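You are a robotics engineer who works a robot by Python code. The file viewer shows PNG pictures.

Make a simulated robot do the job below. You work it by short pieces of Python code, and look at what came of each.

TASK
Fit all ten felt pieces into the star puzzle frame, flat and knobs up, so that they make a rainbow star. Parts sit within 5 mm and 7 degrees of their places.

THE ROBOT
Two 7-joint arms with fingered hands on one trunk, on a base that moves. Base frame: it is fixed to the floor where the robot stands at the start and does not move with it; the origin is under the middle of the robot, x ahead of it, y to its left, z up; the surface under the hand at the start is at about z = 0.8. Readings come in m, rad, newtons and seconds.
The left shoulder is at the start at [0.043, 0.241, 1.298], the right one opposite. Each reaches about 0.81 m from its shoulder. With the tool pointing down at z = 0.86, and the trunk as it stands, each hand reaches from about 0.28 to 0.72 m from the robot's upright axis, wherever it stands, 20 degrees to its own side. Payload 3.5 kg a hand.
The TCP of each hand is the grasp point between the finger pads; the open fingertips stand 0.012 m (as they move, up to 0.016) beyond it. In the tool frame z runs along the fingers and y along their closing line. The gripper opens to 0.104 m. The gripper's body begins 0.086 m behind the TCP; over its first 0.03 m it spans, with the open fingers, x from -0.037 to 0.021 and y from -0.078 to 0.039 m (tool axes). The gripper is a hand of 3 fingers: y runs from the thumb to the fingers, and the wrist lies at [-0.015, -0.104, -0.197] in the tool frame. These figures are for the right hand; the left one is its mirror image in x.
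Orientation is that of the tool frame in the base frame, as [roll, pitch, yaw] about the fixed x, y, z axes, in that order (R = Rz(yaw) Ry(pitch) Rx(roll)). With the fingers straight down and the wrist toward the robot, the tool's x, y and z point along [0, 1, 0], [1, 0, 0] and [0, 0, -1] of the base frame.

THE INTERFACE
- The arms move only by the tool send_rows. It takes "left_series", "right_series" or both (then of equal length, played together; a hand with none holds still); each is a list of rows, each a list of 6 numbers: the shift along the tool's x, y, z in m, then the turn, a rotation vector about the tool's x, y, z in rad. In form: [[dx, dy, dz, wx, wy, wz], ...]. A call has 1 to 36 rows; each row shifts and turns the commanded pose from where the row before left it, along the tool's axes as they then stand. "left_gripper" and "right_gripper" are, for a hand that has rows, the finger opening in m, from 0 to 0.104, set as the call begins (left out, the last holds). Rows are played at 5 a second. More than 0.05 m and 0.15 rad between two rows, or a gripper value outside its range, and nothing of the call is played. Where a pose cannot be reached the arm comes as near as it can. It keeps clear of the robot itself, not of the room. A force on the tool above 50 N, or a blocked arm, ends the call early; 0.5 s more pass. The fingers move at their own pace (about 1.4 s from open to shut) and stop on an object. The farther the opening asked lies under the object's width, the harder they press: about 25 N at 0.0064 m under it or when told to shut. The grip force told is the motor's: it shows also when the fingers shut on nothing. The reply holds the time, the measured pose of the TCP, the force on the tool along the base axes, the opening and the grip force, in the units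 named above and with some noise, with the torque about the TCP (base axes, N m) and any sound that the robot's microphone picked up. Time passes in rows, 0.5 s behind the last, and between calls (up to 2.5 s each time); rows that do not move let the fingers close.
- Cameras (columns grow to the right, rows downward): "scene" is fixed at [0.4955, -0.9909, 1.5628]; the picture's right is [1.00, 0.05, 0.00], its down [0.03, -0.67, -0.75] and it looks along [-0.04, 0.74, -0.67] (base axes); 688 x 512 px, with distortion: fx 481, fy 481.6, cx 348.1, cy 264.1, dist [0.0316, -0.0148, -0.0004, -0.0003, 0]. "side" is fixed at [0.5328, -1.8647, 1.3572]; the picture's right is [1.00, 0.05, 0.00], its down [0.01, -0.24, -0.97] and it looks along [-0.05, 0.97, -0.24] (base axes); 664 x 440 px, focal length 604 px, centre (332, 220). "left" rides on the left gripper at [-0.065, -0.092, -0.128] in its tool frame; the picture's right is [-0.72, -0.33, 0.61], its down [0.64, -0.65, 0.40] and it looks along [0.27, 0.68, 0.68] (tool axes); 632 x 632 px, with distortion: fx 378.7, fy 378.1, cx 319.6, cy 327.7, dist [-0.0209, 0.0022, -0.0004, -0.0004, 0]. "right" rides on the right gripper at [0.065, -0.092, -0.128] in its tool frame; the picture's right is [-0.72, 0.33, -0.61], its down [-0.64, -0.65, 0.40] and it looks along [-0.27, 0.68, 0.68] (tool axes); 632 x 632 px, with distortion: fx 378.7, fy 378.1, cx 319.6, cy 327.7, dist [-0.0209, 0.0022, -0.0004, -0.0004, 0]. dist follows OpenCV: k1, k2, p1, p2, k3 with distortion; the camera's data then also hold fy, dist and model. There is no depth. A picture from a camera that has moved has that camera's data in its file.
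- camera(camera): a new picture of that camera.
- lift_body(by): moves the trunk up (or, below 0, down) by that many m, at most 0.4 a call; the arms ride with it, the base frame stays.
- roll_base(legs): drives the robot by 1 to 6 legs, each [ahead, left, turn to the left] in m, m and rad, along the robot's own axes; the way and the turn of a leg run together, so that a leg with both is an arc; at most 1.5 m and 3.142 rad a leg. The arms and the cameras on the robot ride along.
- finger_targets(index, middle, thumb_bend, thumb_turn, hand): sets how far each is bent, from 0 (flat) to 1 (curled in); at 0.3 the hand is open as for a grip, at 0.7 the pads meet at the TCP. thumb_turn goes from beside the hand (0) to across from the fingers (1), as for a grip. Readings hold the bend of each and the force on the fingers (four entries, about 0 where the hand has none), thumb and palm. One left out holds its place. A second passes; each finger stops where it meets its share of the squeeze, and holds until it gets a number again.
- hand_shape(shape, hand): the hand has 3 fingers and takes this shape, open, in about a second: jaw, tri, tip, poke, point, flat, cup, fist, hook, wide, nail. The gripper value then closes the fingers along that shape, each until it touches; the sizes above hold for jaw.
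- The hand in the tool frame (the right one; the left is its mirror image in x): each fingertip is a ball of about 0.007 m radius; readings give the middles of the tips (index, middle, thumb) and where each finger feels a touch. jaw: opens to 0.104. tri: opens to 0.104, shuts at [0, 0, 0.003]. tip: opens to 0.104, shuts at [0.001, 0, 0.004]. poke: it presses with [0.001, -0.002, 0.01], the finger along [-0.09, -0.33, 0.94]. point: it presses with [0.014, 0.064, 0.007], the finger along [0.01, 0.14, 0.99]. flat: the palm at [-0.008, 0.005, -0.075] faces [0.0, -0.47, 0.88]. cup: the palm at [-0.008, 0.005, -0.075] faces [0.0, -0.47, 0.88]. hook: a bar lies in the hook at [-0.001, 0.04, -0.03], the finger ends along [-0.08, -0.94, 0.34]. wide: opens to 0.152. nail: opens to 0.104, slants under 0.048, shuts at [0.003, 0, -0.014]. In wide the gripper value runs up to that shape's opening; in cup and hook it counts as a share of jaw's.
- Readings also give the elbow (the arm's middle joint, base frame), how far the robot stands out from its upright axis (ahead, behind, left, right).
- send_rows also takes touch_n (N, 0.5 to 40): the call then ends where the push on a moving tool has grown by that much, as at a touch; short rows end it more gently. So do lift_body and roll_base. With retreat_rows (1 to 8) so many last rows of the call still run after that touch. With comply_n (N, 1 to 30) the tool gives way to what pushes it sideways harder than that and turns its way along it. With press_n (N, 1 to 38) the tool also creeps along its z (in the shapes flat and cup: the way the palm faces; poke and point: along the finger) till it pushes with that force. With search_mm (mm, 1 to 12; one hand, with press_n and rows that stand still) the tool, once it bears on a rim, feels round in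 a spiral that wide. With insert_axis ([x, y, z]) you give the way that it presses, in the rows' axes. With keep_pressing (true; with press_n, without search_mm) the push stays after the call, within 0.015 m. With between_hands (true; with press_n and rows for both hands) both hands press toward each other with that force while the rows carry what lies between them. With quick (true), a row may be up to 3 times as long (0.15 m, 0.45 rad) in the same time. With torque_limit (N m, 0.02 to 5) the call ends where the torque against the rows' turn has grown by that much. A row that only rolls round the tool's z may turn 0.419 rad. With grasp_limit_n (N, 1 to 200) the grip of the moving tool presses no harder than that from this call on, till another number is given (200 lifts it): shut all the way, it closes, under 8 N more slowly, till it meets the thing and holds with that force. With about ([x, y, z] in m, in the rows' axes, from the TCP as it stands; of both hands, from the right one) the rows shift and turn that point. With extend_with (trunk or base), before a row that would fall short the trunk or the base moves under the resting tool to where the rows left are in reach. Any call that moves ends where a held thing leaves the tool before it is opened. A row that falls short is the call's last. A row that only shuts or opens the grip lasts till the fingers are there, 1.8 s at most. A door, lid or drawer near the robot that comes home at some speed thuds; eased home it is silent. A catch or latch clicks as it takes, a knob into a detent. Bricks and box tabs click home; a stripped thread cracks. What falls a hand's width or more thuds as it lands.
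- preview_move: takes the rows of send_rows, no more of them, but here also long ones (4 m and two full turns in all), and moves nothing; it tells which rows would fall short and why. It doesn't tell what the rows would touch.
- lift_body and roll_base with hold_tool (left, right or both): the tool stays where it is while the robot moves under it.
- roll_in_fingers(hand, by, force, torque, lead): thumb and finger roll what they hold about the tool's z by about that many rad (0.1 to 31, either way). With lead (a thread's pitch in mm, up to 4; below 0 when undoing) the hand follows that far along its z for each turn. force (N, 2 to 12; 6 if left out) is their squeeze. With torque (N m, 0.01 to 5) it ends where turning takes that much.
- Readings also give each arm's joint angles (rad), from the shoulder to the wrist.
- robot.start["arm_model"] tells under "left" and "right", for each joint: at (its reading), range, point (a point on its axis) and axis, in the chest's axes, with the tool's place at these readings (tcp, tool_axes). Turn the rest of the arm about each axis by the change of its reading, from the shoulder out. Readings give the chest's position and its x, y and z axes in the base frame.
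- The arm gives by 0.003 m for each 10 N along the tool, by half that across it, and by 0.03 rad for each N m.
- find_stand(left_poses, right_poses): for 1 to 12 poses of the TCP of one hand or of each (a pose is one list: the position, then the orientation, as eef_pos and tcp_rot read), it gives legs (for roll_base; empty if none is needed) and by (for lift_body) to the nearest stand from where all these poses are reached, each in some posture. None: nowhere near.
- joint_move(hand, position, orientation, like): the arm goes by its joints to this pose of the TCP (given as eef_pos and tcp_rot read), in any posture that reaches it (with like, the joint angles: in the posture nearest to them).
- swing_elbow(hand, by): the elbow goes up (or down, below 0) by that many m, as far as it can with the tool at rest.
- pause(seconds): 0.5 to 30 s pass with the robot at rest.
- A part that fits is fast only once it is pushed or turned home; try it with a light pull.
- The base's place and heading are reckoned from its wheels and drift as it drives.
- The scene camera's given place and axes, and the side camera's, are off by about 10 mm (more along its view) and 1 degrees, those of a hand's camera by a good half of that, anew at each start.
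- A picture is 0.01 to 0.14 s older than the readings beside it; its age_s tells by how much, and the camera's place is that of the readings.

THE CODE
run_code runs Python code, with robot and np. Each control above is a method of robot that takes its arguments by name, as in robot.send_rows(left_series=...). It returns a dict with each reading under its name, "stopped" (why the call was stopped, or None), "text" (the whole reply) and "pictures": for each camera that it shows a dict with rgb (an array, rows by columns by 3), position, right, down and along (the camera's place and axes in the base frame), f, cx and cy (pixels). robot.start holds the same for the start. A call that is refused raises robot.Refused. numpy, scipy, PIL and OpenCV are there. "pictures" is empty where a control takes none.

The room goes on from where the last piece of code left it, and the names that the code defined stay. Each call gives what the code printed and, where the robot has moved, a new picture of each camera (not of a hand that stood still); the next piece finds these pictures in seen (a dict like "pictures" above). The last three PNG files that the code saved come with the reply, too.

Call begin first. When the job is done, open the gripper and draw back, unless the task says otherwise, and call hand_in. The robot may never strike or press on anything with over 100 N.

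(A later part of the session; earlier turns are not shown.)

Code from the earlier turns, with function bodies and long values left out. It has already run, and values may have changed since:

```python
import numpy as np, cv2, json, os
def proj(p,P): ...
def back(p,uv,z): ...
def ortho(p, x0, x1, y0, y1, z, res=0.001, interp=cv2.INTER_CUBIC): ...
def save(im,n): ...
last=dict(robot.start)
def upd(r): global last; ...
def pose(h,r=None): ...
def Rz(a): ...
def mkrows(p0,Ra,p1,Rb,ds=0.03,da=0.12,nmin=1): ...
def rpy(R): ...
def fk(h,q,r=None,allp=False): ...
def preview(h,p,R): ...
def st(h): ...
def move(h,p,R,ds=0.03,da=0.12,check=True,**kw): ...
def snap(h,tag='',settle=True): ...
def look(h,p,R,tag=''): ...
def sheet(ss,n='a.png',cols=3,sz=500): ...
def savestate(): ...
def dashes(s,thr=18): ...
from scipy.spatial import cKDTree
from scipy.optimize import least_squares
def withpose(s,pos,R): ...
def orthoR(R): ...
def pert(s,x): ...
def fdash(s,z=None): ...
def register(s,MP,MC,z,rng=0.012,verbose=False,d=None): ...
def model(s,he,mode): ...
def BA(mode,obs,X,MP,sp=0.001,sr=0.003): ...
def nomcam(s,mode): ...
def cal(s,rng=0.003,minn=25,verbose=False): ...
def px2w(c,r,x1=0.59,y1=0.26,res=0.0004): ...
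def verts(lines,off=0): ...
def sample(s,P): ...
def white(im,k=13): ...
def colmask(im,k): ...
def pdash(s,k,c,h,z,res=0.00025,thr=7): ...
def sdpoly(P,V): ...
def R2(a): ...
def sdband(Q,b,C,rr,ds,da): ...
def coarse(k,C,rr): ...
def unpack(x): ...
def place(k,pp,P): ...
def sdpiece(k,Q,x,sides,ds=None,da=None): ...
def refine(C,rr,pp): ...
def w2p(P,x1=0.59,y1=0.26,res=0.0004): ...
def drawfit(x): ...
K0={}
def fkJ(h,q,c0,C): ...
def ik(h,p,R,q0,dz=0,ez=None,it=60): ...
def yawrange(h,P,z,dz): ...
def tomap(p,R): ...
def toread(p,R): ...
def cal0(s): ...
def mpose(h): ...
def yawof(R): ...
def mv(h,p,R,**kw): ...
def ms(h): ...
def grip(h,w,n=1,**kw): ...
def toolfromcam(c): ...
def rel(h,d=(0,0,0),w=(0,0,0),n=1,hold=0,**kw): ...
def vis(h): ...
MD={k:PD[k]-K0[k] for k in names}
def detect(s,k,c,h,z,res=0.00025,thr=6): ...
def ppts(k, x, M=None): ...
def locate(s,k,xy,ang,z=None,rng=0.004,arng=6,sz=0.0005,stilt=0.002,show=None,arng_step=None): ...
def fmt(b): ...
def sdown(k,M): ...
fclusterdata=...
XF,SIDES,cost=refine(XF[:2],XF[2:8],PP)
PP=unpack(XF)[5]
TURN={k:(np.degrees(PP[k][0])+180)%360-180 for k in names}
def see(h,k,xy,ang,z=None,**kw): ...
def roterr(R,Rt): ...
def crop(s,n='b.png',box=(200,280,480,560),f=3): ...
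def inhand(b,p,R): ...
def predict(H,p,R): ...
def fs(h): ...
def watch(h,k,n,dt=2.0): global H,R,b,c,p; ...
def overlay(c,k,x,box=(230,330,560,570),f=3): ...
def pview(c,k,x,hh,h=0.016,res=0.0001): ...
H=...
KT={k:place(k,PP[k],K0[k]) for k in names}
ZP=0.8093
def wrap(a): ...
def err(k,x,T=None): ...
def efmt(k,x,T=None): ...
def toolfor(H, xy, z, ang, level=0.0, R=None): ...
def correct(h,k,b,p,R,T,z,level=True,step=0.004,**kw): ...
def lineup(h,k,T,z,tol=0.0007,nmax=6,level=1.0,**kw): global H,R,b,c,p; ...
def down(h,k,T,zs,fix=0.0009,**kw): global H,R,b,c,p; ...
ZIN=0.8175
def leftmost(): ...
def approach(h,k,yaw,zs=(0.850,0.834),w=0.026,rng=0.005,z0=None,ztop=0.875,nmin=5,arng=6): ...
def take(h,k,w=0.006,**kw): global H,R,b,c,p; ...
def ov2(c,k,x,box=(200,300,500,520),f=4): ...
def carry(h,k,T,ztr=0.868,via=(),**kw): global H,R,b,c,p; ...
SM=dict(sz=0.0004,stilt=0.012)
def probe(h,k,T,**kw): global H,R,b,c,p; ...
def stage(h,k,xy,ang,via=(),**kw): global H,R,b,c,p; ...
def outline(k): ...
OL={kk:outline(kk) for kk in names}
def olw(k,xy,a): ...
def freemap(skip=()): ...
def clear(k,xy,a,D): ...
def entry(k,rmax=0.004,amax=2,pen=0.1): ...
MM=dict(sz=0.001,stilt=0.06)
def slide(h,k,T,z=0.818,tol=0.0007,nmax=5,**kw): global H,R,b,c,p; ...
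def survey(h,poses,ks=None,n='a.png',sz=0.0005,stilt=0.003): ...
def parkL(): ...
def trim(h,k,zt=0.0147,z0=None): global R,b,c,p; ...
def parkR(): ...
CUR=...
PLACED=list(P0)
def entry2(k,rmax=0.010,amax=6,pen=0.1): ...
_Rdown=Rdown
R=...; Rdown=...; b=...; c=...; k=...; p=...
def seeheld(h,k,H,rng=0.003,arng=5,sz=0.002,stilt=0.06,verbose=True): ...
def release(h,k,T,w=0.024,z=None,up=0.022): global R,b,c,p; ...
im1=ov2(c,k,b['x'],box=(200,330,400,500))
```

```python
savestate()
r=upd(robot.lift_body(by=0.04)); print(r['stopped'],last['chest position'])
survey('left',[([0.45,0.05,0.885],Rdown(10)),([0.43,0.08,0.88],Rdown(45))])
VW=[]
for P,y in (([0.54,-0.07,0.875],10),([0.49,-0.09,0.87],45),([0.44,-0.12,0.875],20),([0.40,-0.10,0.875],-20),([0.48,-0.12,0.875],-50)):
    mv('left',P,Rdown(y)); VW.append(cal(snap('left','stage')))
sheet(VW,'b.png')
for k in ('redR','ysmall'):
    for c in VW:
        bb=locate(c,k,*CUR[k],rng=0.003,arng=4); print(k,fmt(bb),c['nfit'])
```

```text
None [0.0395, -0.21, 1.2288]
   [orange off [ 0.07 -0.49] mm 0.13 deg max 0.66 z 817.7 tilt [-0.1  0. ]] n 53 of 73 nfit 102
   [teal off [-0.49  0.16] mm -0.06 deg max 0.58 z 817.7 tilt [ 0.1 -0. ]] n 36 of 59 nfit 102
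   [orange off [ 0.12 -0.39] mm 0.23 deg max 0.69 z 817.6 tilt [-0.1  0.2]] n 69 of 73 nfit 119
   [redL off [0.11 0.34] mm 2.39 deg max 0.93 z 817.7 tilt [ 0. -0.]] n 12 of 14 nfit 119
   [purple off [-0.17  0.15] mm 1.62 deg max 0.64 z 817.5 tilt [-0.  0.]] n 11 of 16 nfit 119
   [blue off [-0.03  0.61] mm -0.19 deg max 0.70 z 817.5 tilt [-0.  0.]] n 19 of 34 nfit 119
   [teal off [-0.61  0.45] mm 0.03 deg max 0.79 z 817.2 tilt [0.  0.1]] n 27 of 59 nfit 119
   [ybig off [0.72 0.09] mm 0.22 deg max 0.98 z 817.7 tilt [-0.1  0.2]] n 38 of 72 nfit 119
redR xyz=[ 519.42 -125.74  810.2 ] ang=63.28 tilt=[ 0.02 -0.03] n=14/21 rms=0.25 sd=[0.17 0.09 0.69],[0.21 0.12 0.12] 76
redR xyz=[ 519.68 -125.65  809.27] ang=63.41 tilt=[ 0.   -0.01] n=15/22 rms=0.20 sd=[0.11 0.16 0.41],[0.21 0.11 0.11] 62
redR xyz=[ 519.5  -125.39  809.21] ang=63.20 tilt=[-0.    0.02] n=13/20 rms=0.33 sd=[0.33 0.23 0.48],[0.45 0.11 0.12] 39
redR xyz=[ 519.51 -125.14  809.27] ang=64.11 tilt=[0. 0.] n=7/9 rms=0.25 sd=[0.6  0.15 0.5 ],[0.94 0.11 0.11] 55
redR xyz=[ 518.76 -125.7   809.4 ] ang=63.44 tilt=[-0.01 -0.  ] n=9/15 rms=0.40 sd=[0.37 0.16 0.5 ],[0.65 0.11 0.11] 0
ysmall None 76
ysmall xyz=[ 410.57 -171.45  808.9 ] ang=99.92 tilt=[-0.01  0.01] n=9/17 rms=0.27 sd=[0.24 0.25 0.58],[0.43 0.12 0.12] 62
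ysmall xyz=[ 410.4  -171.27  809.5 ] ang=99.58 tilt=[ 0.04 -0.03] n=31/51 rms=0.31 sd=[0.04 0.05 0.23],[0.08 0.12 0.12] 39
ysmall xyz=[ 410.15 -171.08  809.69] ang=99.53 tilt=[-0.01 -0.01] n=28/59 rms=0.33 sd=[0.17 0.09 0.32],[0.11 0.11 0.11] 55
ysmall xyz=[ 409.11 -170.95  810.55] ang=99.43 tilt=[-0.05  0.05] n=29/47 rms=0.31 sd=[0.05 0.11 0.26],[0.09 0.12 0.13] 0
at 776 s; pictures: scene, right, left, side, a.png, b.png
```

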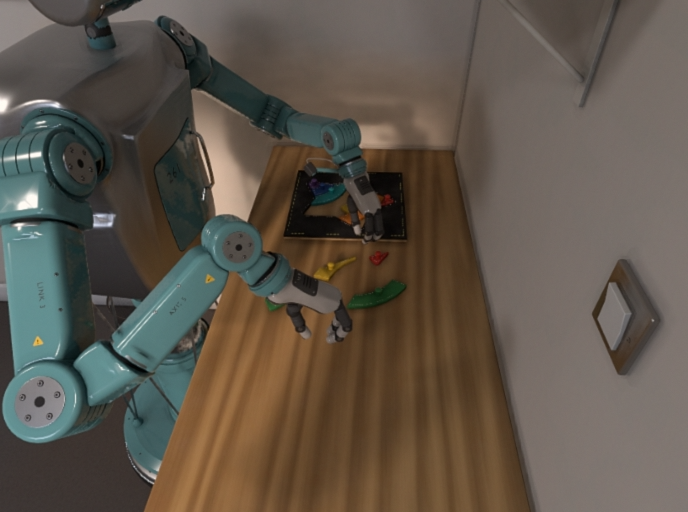

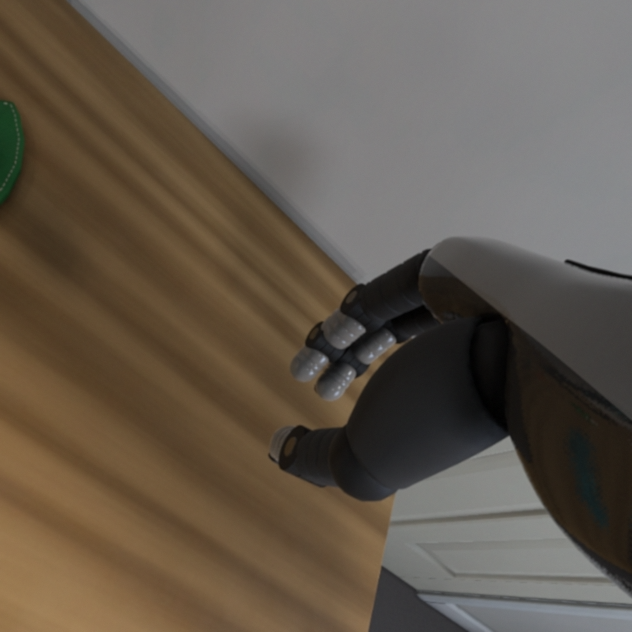

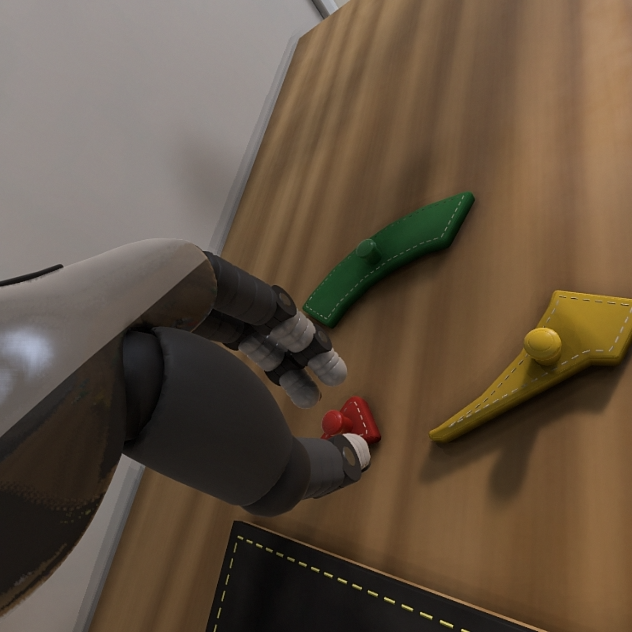

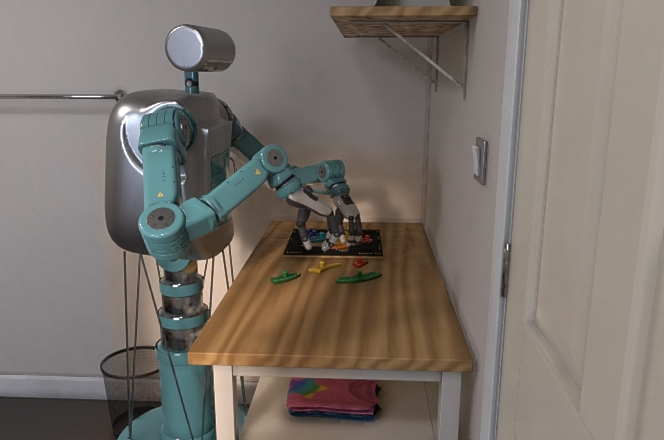

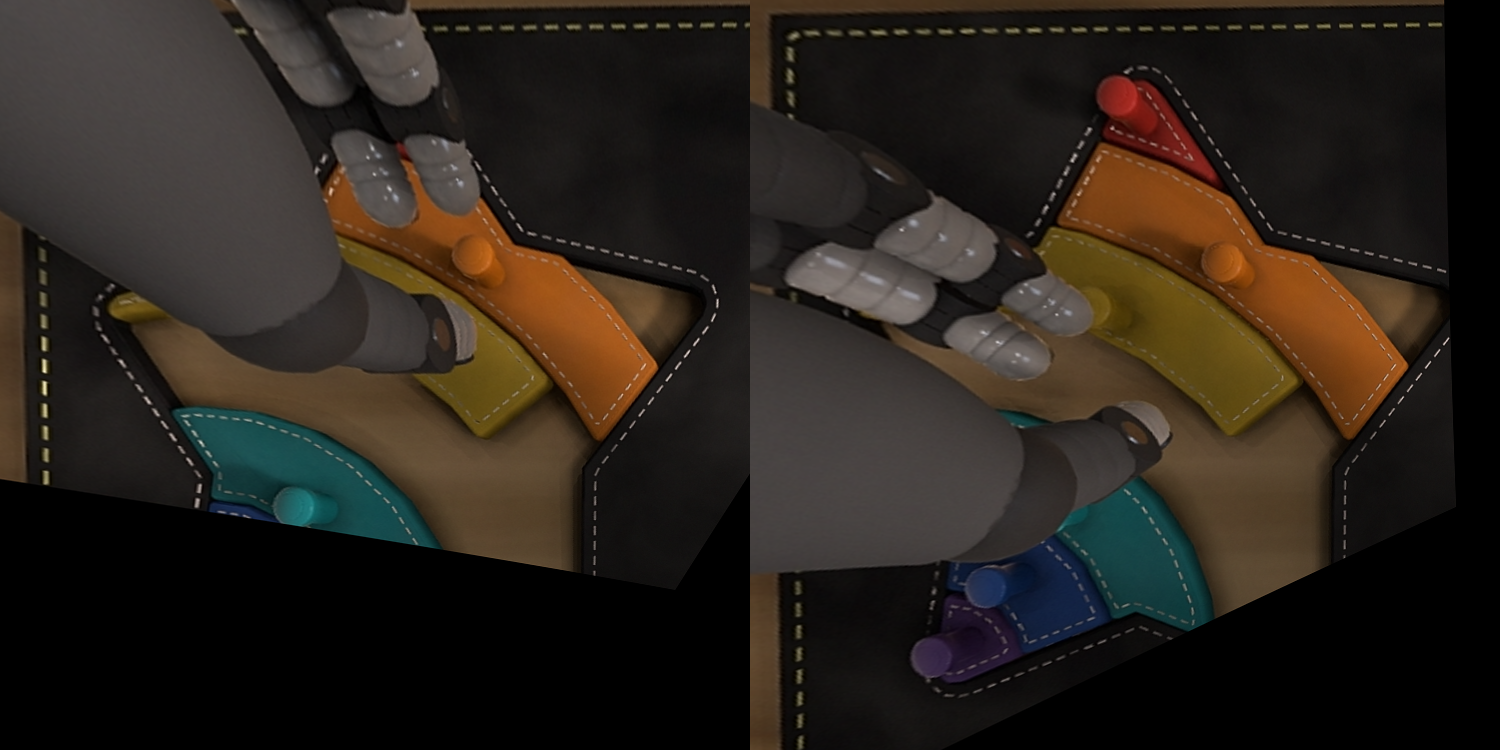

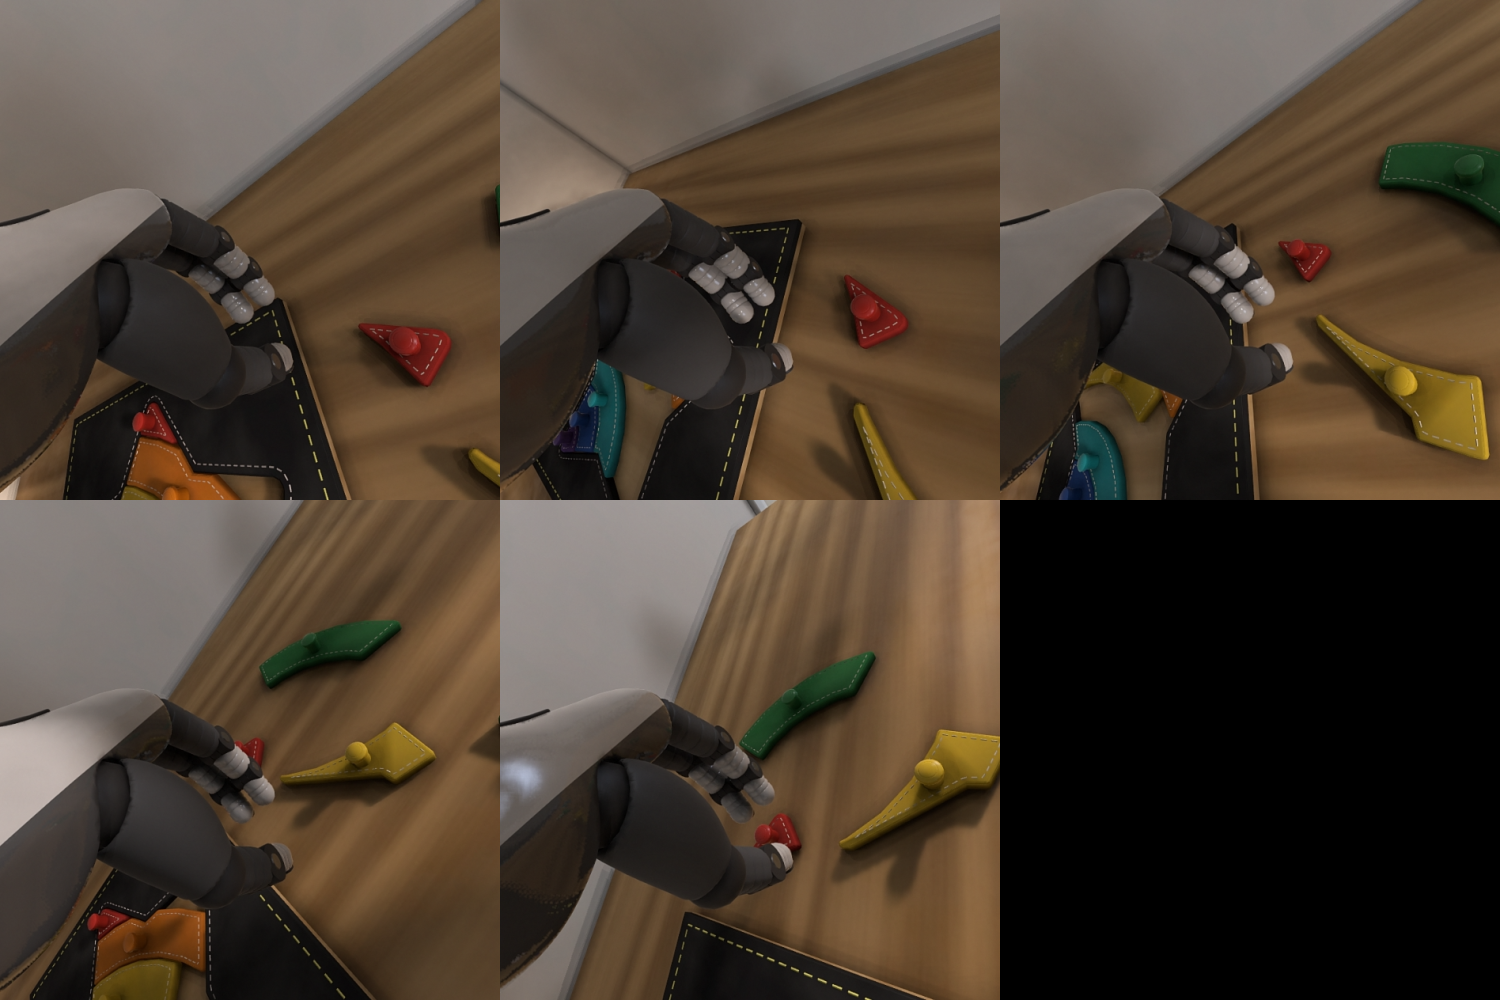

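```python
ims=[]
for k,vs in (('redR',(0,1)),('ysmall',(2,3,4))):
    A=[]
    for i in vs:
        c=VW[i]; bb=locate(c,k,*CUR[k],ZP+0.0002,rng=0.003,arng=4,sz=0.0003); x=bb['x']
        Q=(back(c,bb['uv'],x[2])[:,:2]-x[:2])@R2(x[3]); Q=Q[(np.abs(sdown(k,Q))<0.001)]
        # drop glints on the knob
        P3=ppts(k,x,Q); cap=back(c,proj(c,x[:3]+[0,0,0.0135]),x[2])[0,:2]; Q=Q[np.linalg.norm(P3[:,:2]-cap,axis=1)>0.009]
        A.append(np.c_[Q,np.full(len(Q),1.0 if i!=vs[0] else 2.0)])
        if i==vs[0]: first=(c,x)
    A=np.concatenate(A); lab=fclusterdata(A[:,:2],0.001,'distance',method='average'); new=[]
    for l in set(lab):
        a=A[lab==l]
        if a[:,2].sum()>=2 or k=='redR': new.append(np.average(a[:,:2],0,a[:,2]))
    new=np.array(new); old=MD[k][cKDTree(new).query(MD[k])[0]>0.0025]; MD[k]=np.r_[new,old]
    f=least_squares(lambda pp:sdpiece(k,place(k,pp,new+K0[k]),XF,SIDES),PP[k].copy(),loss='cauchy',f_scale=0.0003,x_scale=[0.01,0.001,0.001])
    kt=place(k,f.x,K0[k]); tn=wrap(np.degrees(f.x[0])); print(k,len(new),len(old),'place moves by',((kt-KT[k])*1000).round(2),round(tn-TURN[k],2),'rms',f.fun.std().round(5))
    PP[k]=f.x; KT[k]=kt; TURN[k]=tn; OL[k]=outline(k)
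    c,x=first; CUR[k]=[x[:2],np.degrees(x[3])]; h=0.04 if k=='redR' else 0.08; res=2*h/750
    im=np.clip(ortho(c,x[0]-h,x[0]+h,x[1]-h,x[1]+h,x[2],res)*1.4,0,255).astype(np.uint8); f2=lambda P:np.round(w2p(P,x[0]+h,x[1]+h,res)).astype(np.int32)
    for q in f2(ppts(k,x)[:,:2]): cv2.circle(im,tuple(map(int,q)),2,(0,255,255),-1)
    cv2.polylines(im,[f2(ppts(k,x,OL[k])[:,:2])],True,(0,255,0),1); ims.append(im)
save(np.hstack(ims),'a.png')
entry2('redR',rmax=0.002,amax=3); entry2('ysmall',rmax=0.014,amax=10,pen=0.03)
```

```text
redR 18 3 place moves by [ 0.05 -0.01] 0.24 rms 0.00016
ysmall 39 1 place moves by [-0.1   0.04] -0.0 rms 0.00018
  entry redR shift [ 0.   -0.12] turn 0.07 clearance 1.30
  entry ysmall shift [0.61 0.34] turn -0.08 clearance 1.77
at 776 s; pictures: a.png
```

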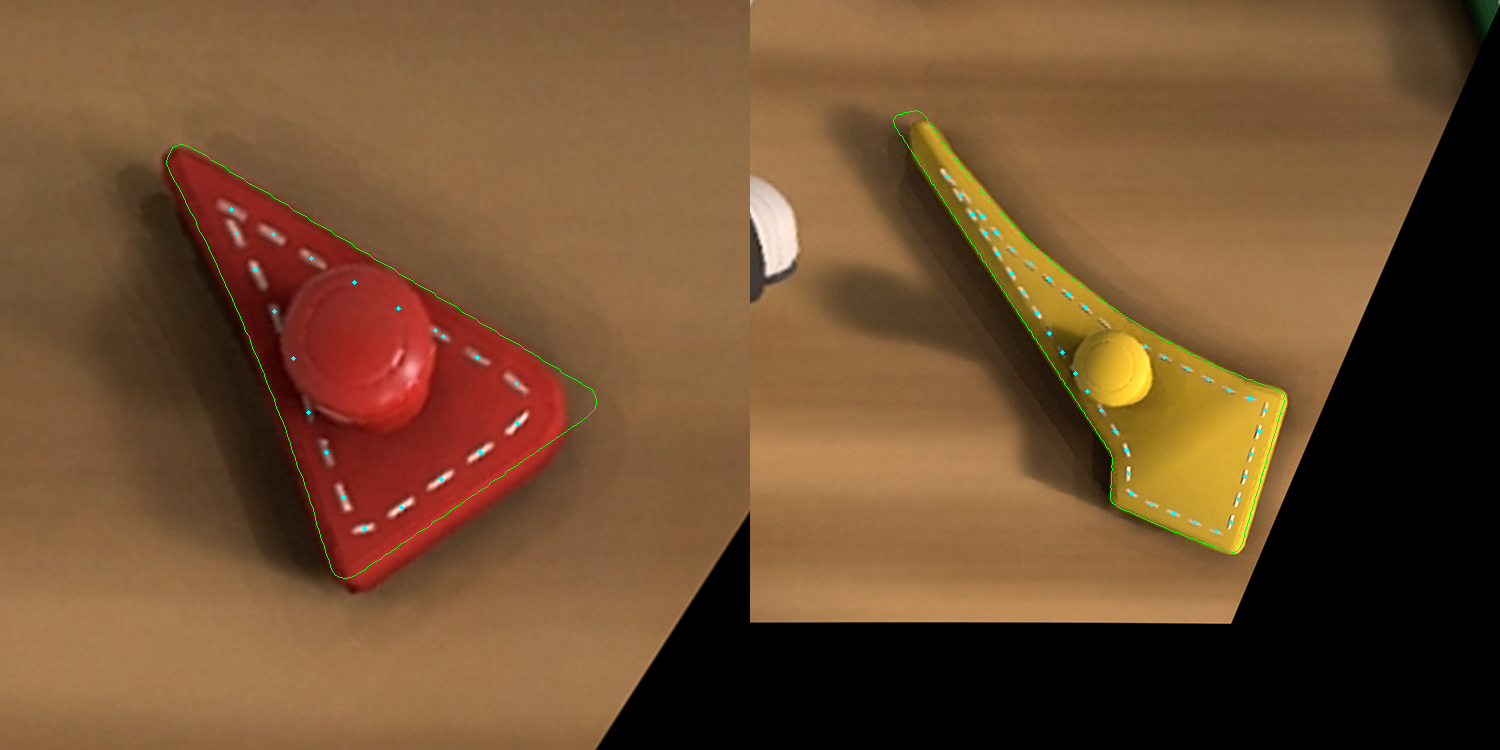

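```python
k='redR'; TE=entry2(k,rmax=0.002,amax=3)
c,b,p,R=approach('left',k,-25,rng=0.003); trim('left',k); im1=ov2(c,k,b['x'],box=(250,330,450,500)); take('left',k,w=0.006,**SM)
carry('left',k,TE,**SM)
lineup('left',k,TE,0.836,tol=0.002,level=0,**SM); lineup('left',k,TE,0.8285,tol=0.0006,level=0,**SM); print(ms('left'),fs('left'),H[0])
save(np.hstack([im1,ov2(c,k,b['x'],box=(250,330,450,500))]),'a.png')
```

```text
entry redR shift [ 0.   -0.12] turn 0.07 clearance 1.30
  see xyz=[ 518.71 -124.82  809.35] ang=63.00 tilt=[-0.01 -0.01] n=11/16 rms=0.23 sd=[0.27 0.09 0.45],[0.4  0.11 0.11] tool [ 518.1 -123.1  850.2] nfit 0
  see xyz=[ 518.67 -124.55  809.04] ang=63.35 tilt=[-0.05  0.04] n=13/18 rms=0.25 sd=[0.32 0.09 0.46],[0.2  0.13 0.12] tool [ 516.9 -124.1  833.4] nfit 0
  see xyz=[ 518.94 -125.38  809.17] ang=63.47 tilt=[-0.04  0.02] n=14/18 rms=0.22 sd=[0.29 0.07 0.4 ],[0.2  0.12 0.11] tool [ 517.1 -123.9  825.7] knob in tool [-0.6  2.3 16.5]
left p=[ 516.4 -123.7  825.2] yaw=-24.88 z-axis=[-0.001  0.   ] F=[0.5, -0.2, 0.6] w=0.0275 g=0.1 el=[0.23 0.12 0.99] q=[ 0.67  0.38 -0.84  1.66  0.41 -1.16  0.41]
  trim: knob in tool [ 0.4  1.7 14.1]
  held xyz=[ 520.09 -126.    808.85] ang=58.32 tilt=[-0.32  0.49] n=8/9 rms=0.32 sd=[0.32 0.14 0.38],[0.67 0.71 0.79] | in tool [-0.3  3.  14.2] rel yaw 83.21 nfit 0
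   w=0.0077 g=5.9 tips=[[-8.2, 11.0, 4.2], [8.5, 9.6, 2.5], [0.3, -9.6, 3.2]] ff=[3.4, 2.4, 0.0, 0.0, 5.2, 0.0] bend=[0.67, 0.68, 0.67, 1.0] t=787.5
  held xyz=[ 519.12 -125.21  818.79] ang=59.71 tilt=[-0.12  0.49] n=7/8 rms=0.23 sd=[0.31 0.11 0.39],[0.49 0.64 0.79] | in tool [-0.3  2.7 14.2] rel yaw 84.63 nfit 0
   w=0.0067 g=2.3 tips=[[-8.0, 10.0, 4.5], [9.6, 11.6, 2.7], [0.4, -10.9, 3.8]] ff=[2.4, 1.3, 0.0, 0.0, 2.7, 0.0] bend=[0.67, 0.68, 0.68, 1.0] t=791.1
  place yaw -3.3
  held xyz=[4.7130e+02 8.0000e-02 8.5495e+02] ang=78.87 tilt=[-0.11  0.04] n=7/12 rms=0.30 sd=[0.29 0.17 0.39],[0.61 0.66 0.63] | in tool [-0.6  2.9 14.3] rel yaw 82.55 nfit 75
   [redR off [ 0.29 -0.78] mm 0.47 deg max 0.96 z 835.6 tilt [0. 0.]] n 6 nfit 78 F [-1.1, -1.3, 0.2]
   [redR off [0.43 0.44] mm 0.41 deg max 0.71 z 828.9 tilt [0. 0.]] n 6 nfit 73 F [0.5, 0.2, 0.0]
   [redR off [-0.65  0.48] mm -0.02 deg max 0.81 z 828.9 tilt [0.1 0. ]] n 6 nfit 72 F [0.4, 0.4, 0.4]
   [redR off [0.47 0.44] mm -0.11 deg max 0.66 z 828.9 tilt [ 0. -0.]] n 6 nfit 73 F [0.6, -0.5, -0.7]
   [redR off [-0.57 -0.7 ] mm -0.05 deg max 0.91 z 827.9 tilt [0.1 0. ]] n 6 nfit 73 F [0.7, 0.0, 0.2]
   [redR off [0.48 0.53] mm 0.06 deg max 0.72 z 828.9 tilt [ 0.1 -0. ]] n 6 nfit 73 F [0.5, -0.6, 0.1]
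   [redR off [-0.56  0.43] mm -0.06 deg max 0.72 z 827.7 tilt [ 0.1 -0. ]] n 6 nfit 74 F [-0.3, -0.6, 0.0]
left p=[4.639e+02 1.000e-01 8.425e+02] yaw=-1.96 z-axis=[ 0.003 -0.001] F=[-0.3, -0.6, 0.0] w=0.007 g=3.0 el=[0.15 0.2  1.  ] q=[ 0.41  0.65 -0.64  2.03  0.28 -1.33  0.76]    w=0.007 g=3.0 tips=[[-8.6, 10.3, 3.4], [9.6, 11.6, 2.7], [0.4, -10.9, 3.8]] ff=[2.2, 1.0, 0.0, 0.1, 2.7, 0.0] bend=[0.67, 0.68, 0.67, 1.0] t=803.3 [-0.00034471  0.00287201  0.01447149]
at 803 s; pictures: scene, left, side, a.png
```

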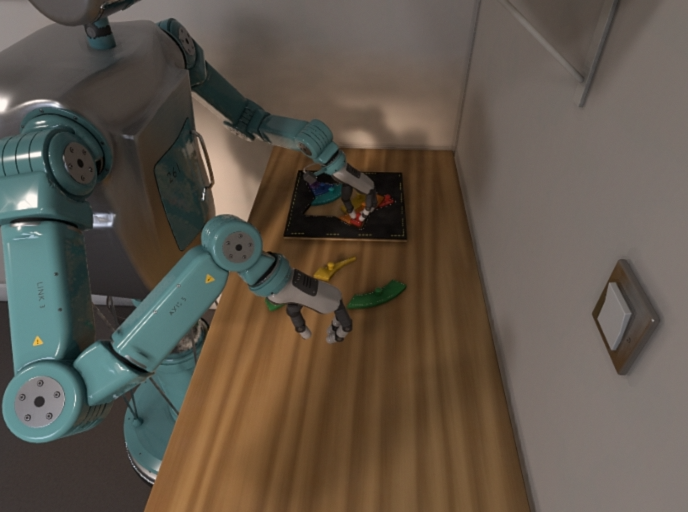

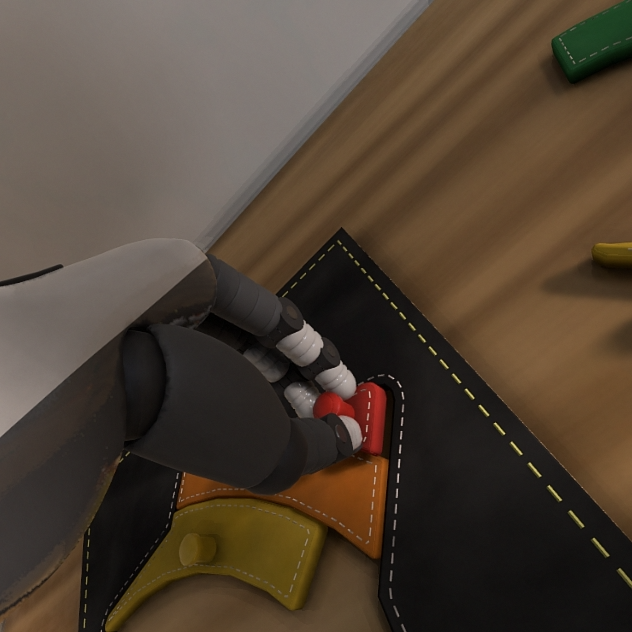

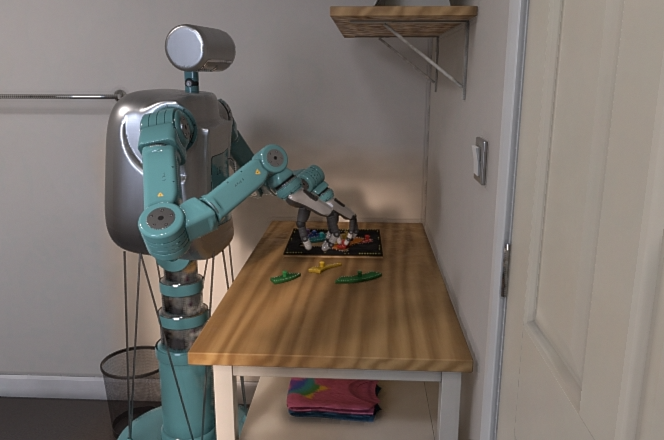

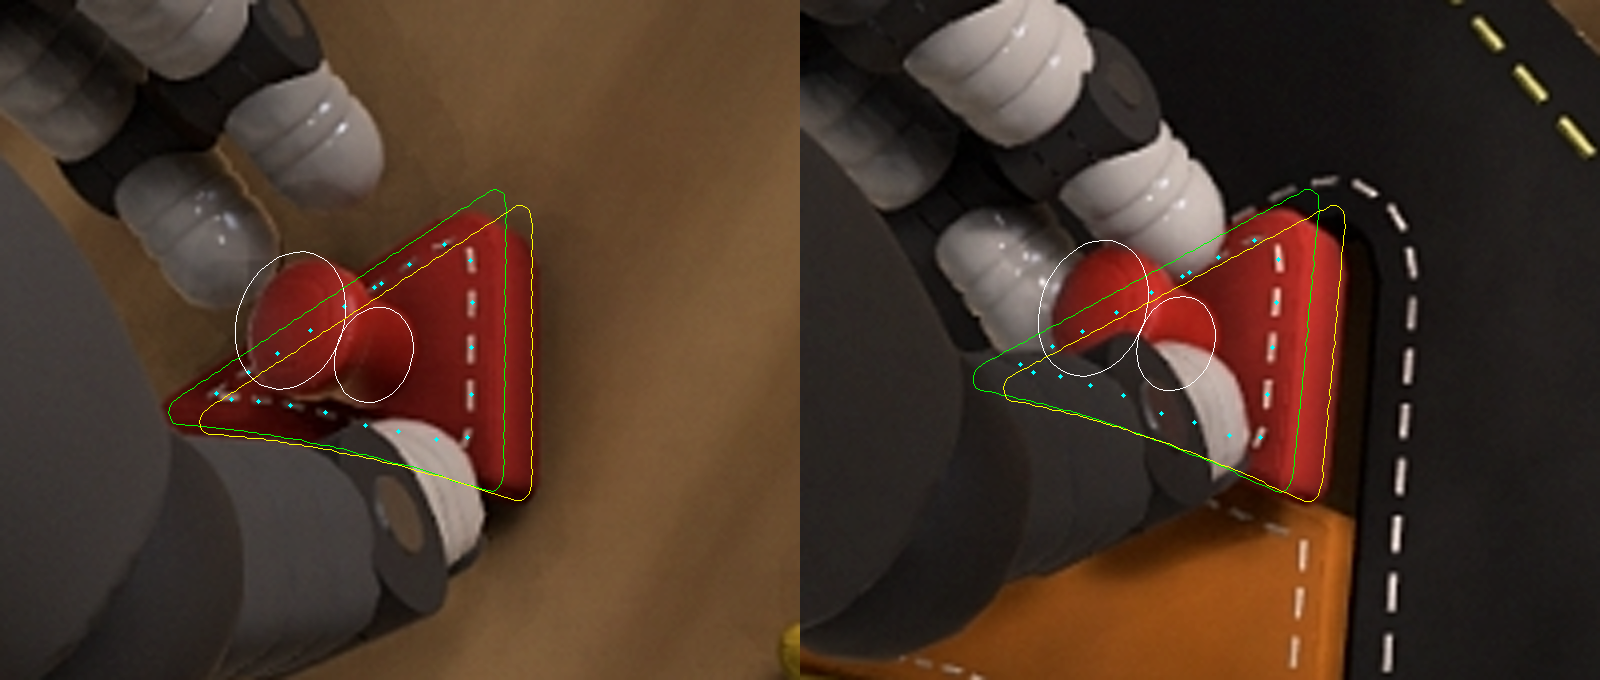

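```python
T=(KT[k],TURN[k])
down('left',k,TE,(0.8235,0.820,0.8175),fix=0.0013,**SM)
save(ov2(c,k,b['x'],box=(250,330,450,500)),'a.png')
```

```text
[redR off [-0.04 -0.73] mm -0.17 deg max 0.77 z 823.7 tilt [0. 0.]] n 6 tool z 838.2 F [0.13, 0.06, -0.12] g 2.6
   [redR off [0.95 0.17] mm 0.20 deg max 1.02 z 820.7 tilt [-0.1 -0.2]] n 5 tool z 835.1 F [0.36, 1.39, 1.47] g 2.2
STOPPED stopped in row 3 (left hand): the force on the tool changed by as much as was asked; the commanded pose now lies on the row's line, as far along as the tool got
   [redR off [1.3  0.57] mm -2.62 deg max 2.21 z 819.7 tilt [-0.1 -0.1]] n 5 tool z 834.1 F [-0.19, 0.38, 0.83] g 8.1
at 810 s; pictures: scene, left, side, a.png
```

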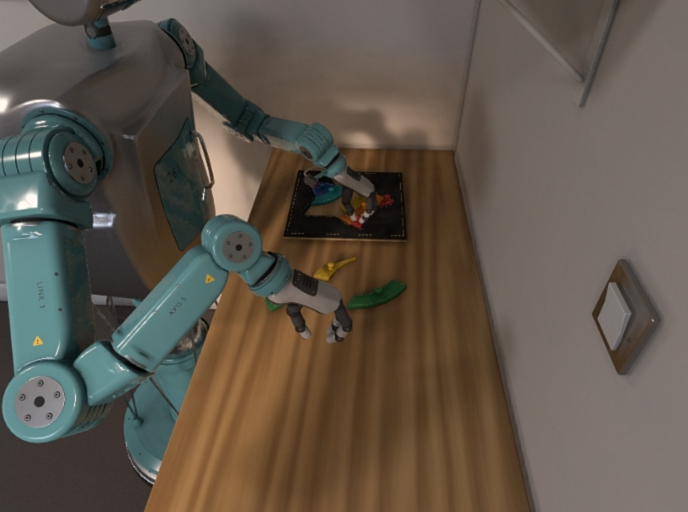

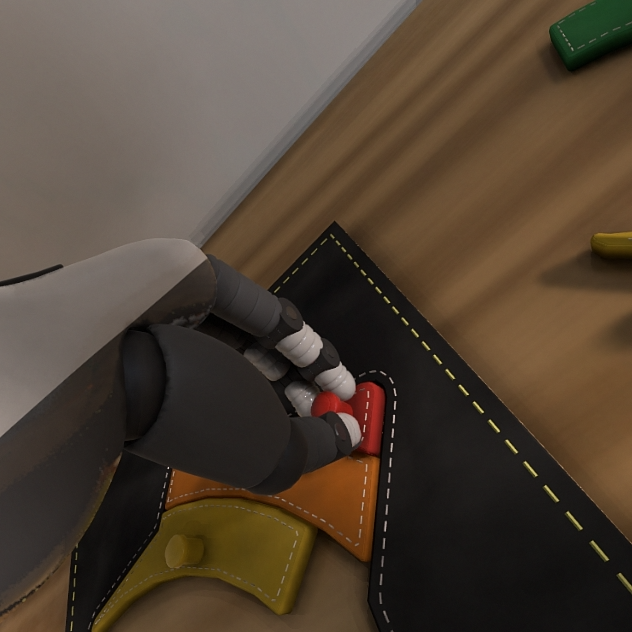

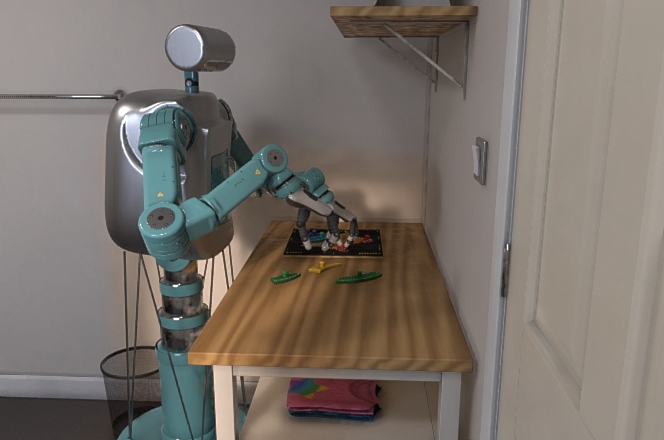

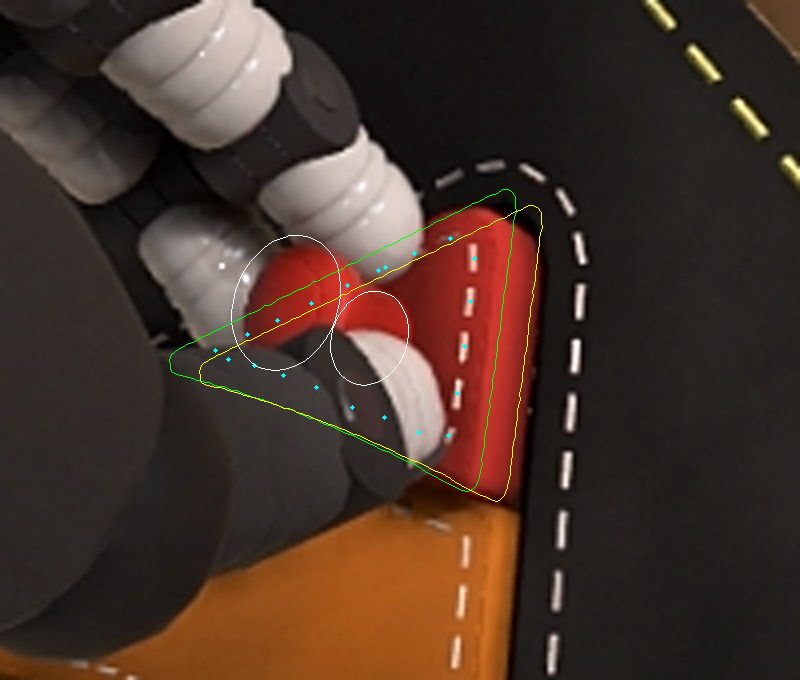

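```python
correct('left',k,b,p,R,TE,0.8212,level=0,step=0.001,touch_n=3); probe('left',k,T,**SM)
down('left',k,TE,(0.819,0.8175),fix=0.0013,**SM)
save(ov2(c,k,b['x'],box=(250,330,450,500)),'a.png')
```

```text
[redR off [ 0.13 -0.46] mm -2.29 deg max 1.33 z 821.7 tilt [-0.  0.]] tool [ 4.646e+02 -8.000e-01  8.360e+02] F [-0.05, 0.31, -0.21] tq [0.01, -0.01, -0.01] ff [2.2, 2.5, 0.1, 0.0, 3.8, 0.1] in tool [ 0.3  3.8 14.4]
STOPPED stopped in row 2 (left hand): the force on the tool changed by as much as was asked; the commanded pose now lies on the row's line, as far along as the tool got
   [redR off [0.07 0.24] mm -0.88 deg max 0.49 z 821.0 tilt [ 0.  -0.1]] n 5 tool z 835.3 F [0.08, 0.61, 1.12] g 2.8
at 814 s; pictures: scene, side, a.png
```

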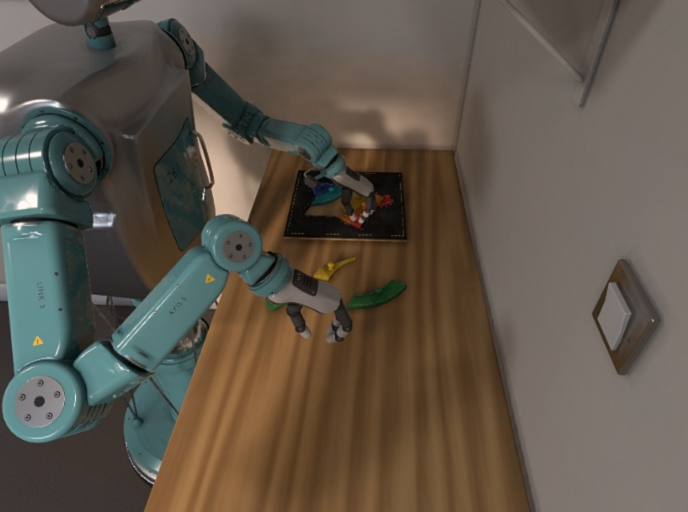

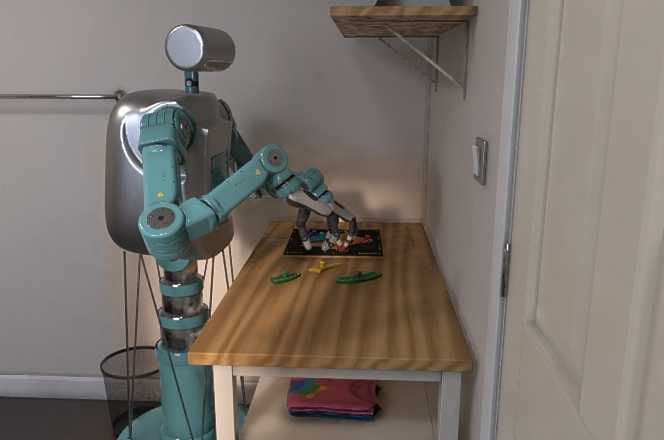

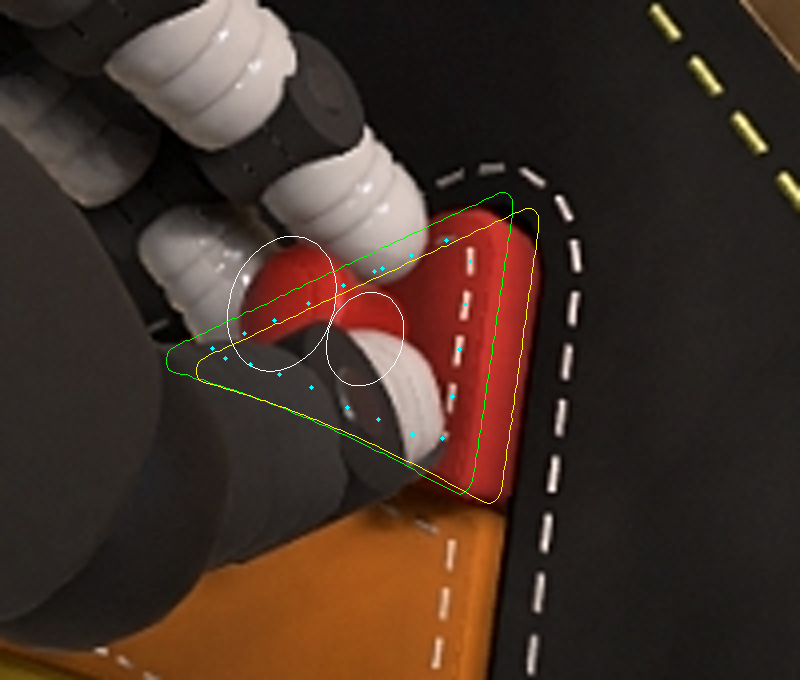

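```python
rel('left',(0.0008,0.0016,0.0),n=2,touch_n=3); probe('left',k,T,**SM); im1=ov2(c,k,b['x'],box=(250,330,450,500))
rel('left',(0,0,-0.0025),n=3,touch_n=3); probe('left',k,T,**SM)
save(np.hstack([im1,ov2(c,k,b['x'],box=(250,330,450,500))]),'a.png')
```

```text
[redR off [-0.58  0.82] mm -0.91 deg max 1.25 z 821.0 tilt [-0.  -0.1]] tool [4.641e+02 4.000e-01 8.353e+02] F [0.06, 0.41, 0.29] tq [0.0, 0.01, 0.0] ff [1.6, 2.6, 0.0, 0.0, 2.3, 0.1] in tool [ 0.3  3.6 14.4]
STOPPED stopped in row 3 (left hand): the force on the tool changed by as much as was asked; the commanded pose now lies on the row's line, as far along as the tool got
   [redR off [0.27 1.26] mm -2.43 deg max 1.94 z 819.6 tilt [-0. -0.]] tool [4.648e+02 7.000e-01 8.340e+02] F [0.04, 0.19, 0.45] tq [-0.02, -0.01, -0.01] ff [1.9, 3.1, 0.0, 0.0, 4.3, 0.0] in tool [ 0.5  3.8 14.4]
at 820 s; pictures: scene, side, a.png
```

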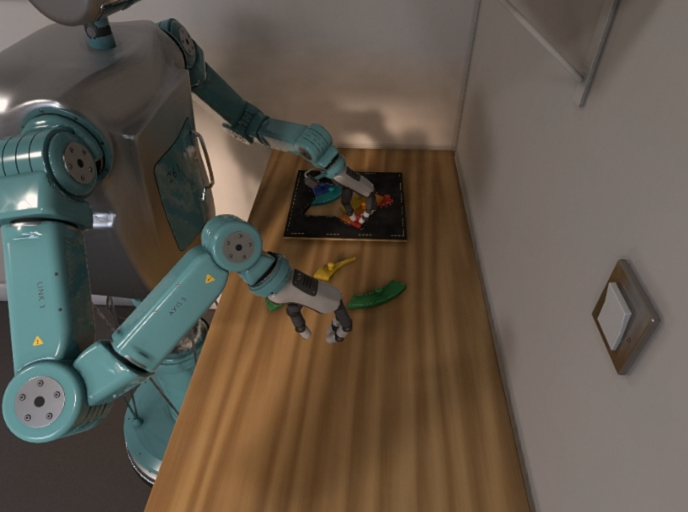

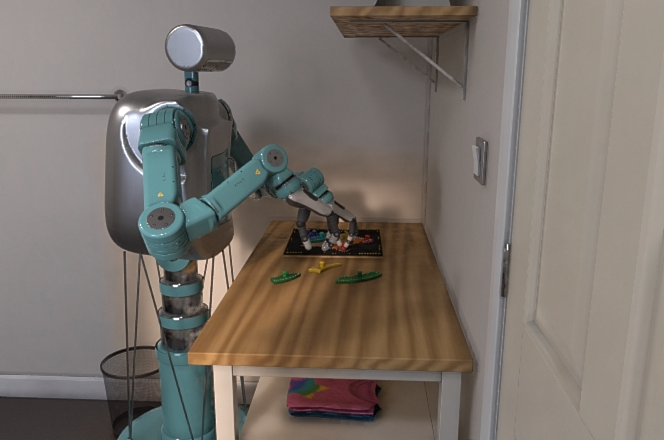

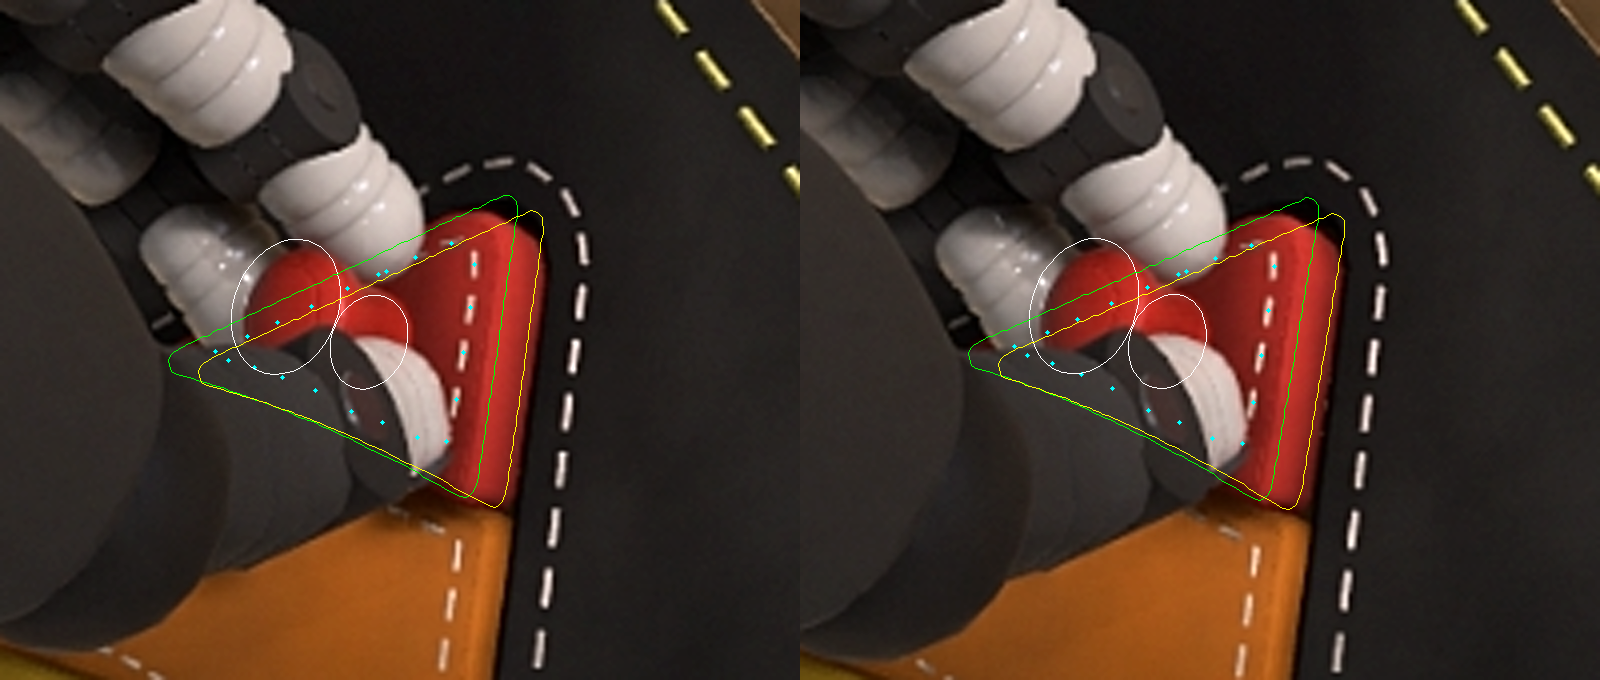

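```python
b['x'][:2]=KT[k]; b['x'][3]=np.radians(TURN[k])
release('left',k,T); PLACED.append('redR'); im1=ov2(c,k,b['x'],box=(250,330,450,500)); rel('left',(0,0,0.02),n=2)
survey('left',[([0.48,0.05,0.875],Rdown(10)),([0.44,0.03,0.875],Rdown(55))],ks=['redR','orange'])
save(im1,'b.png')
```

```text
open [redR off [-0.78  0.68] mm -1.65 deg max 1.45 z 816.9 tilt [-0.4  0.6]] n 8    w=0.0247 g=0.0 tips=[[-9.1, 19.0, 4.4], [8.7, 19.4, 4.2], [0.5, -19.7, 2.4]] ff=[0.0, 0.1, 0.1, 0.0, 0.2, 0.1] bend=[0.6, 0.61, 0.6, 1.0] t=821.9
  up   [redR off [-0.86  0.7 ] mm -1.75 deg max 1.53 z 817.4 tilt [1.2 0.2]] n 15
   [redR off [-0.72  0.62] mm -2.07 deg max 1.47 z 816.8 tilt [-0.   0.1]] n 18 of 21 nfit 93
   [orange off [-0.3  -0.11] mm -0.60 deg max 0.98 z 817.6 tilt [-0.1  0. ]] n 45 of 73 nfit 93
   [redR off [-0.88  0.47] mm -2.06 deg max 1.54 z 817.5 tilt [0. 0.]] n 16 of 21 nfit 147
   [orange off [-0.16  0.08] mm -0.54 deg max 0.86 z 817.3 tilt [-0.1 -0.1]] n 65 of 73 nfit 147
at 828 s; pictures: scene, left, side, a.png, b.png
```

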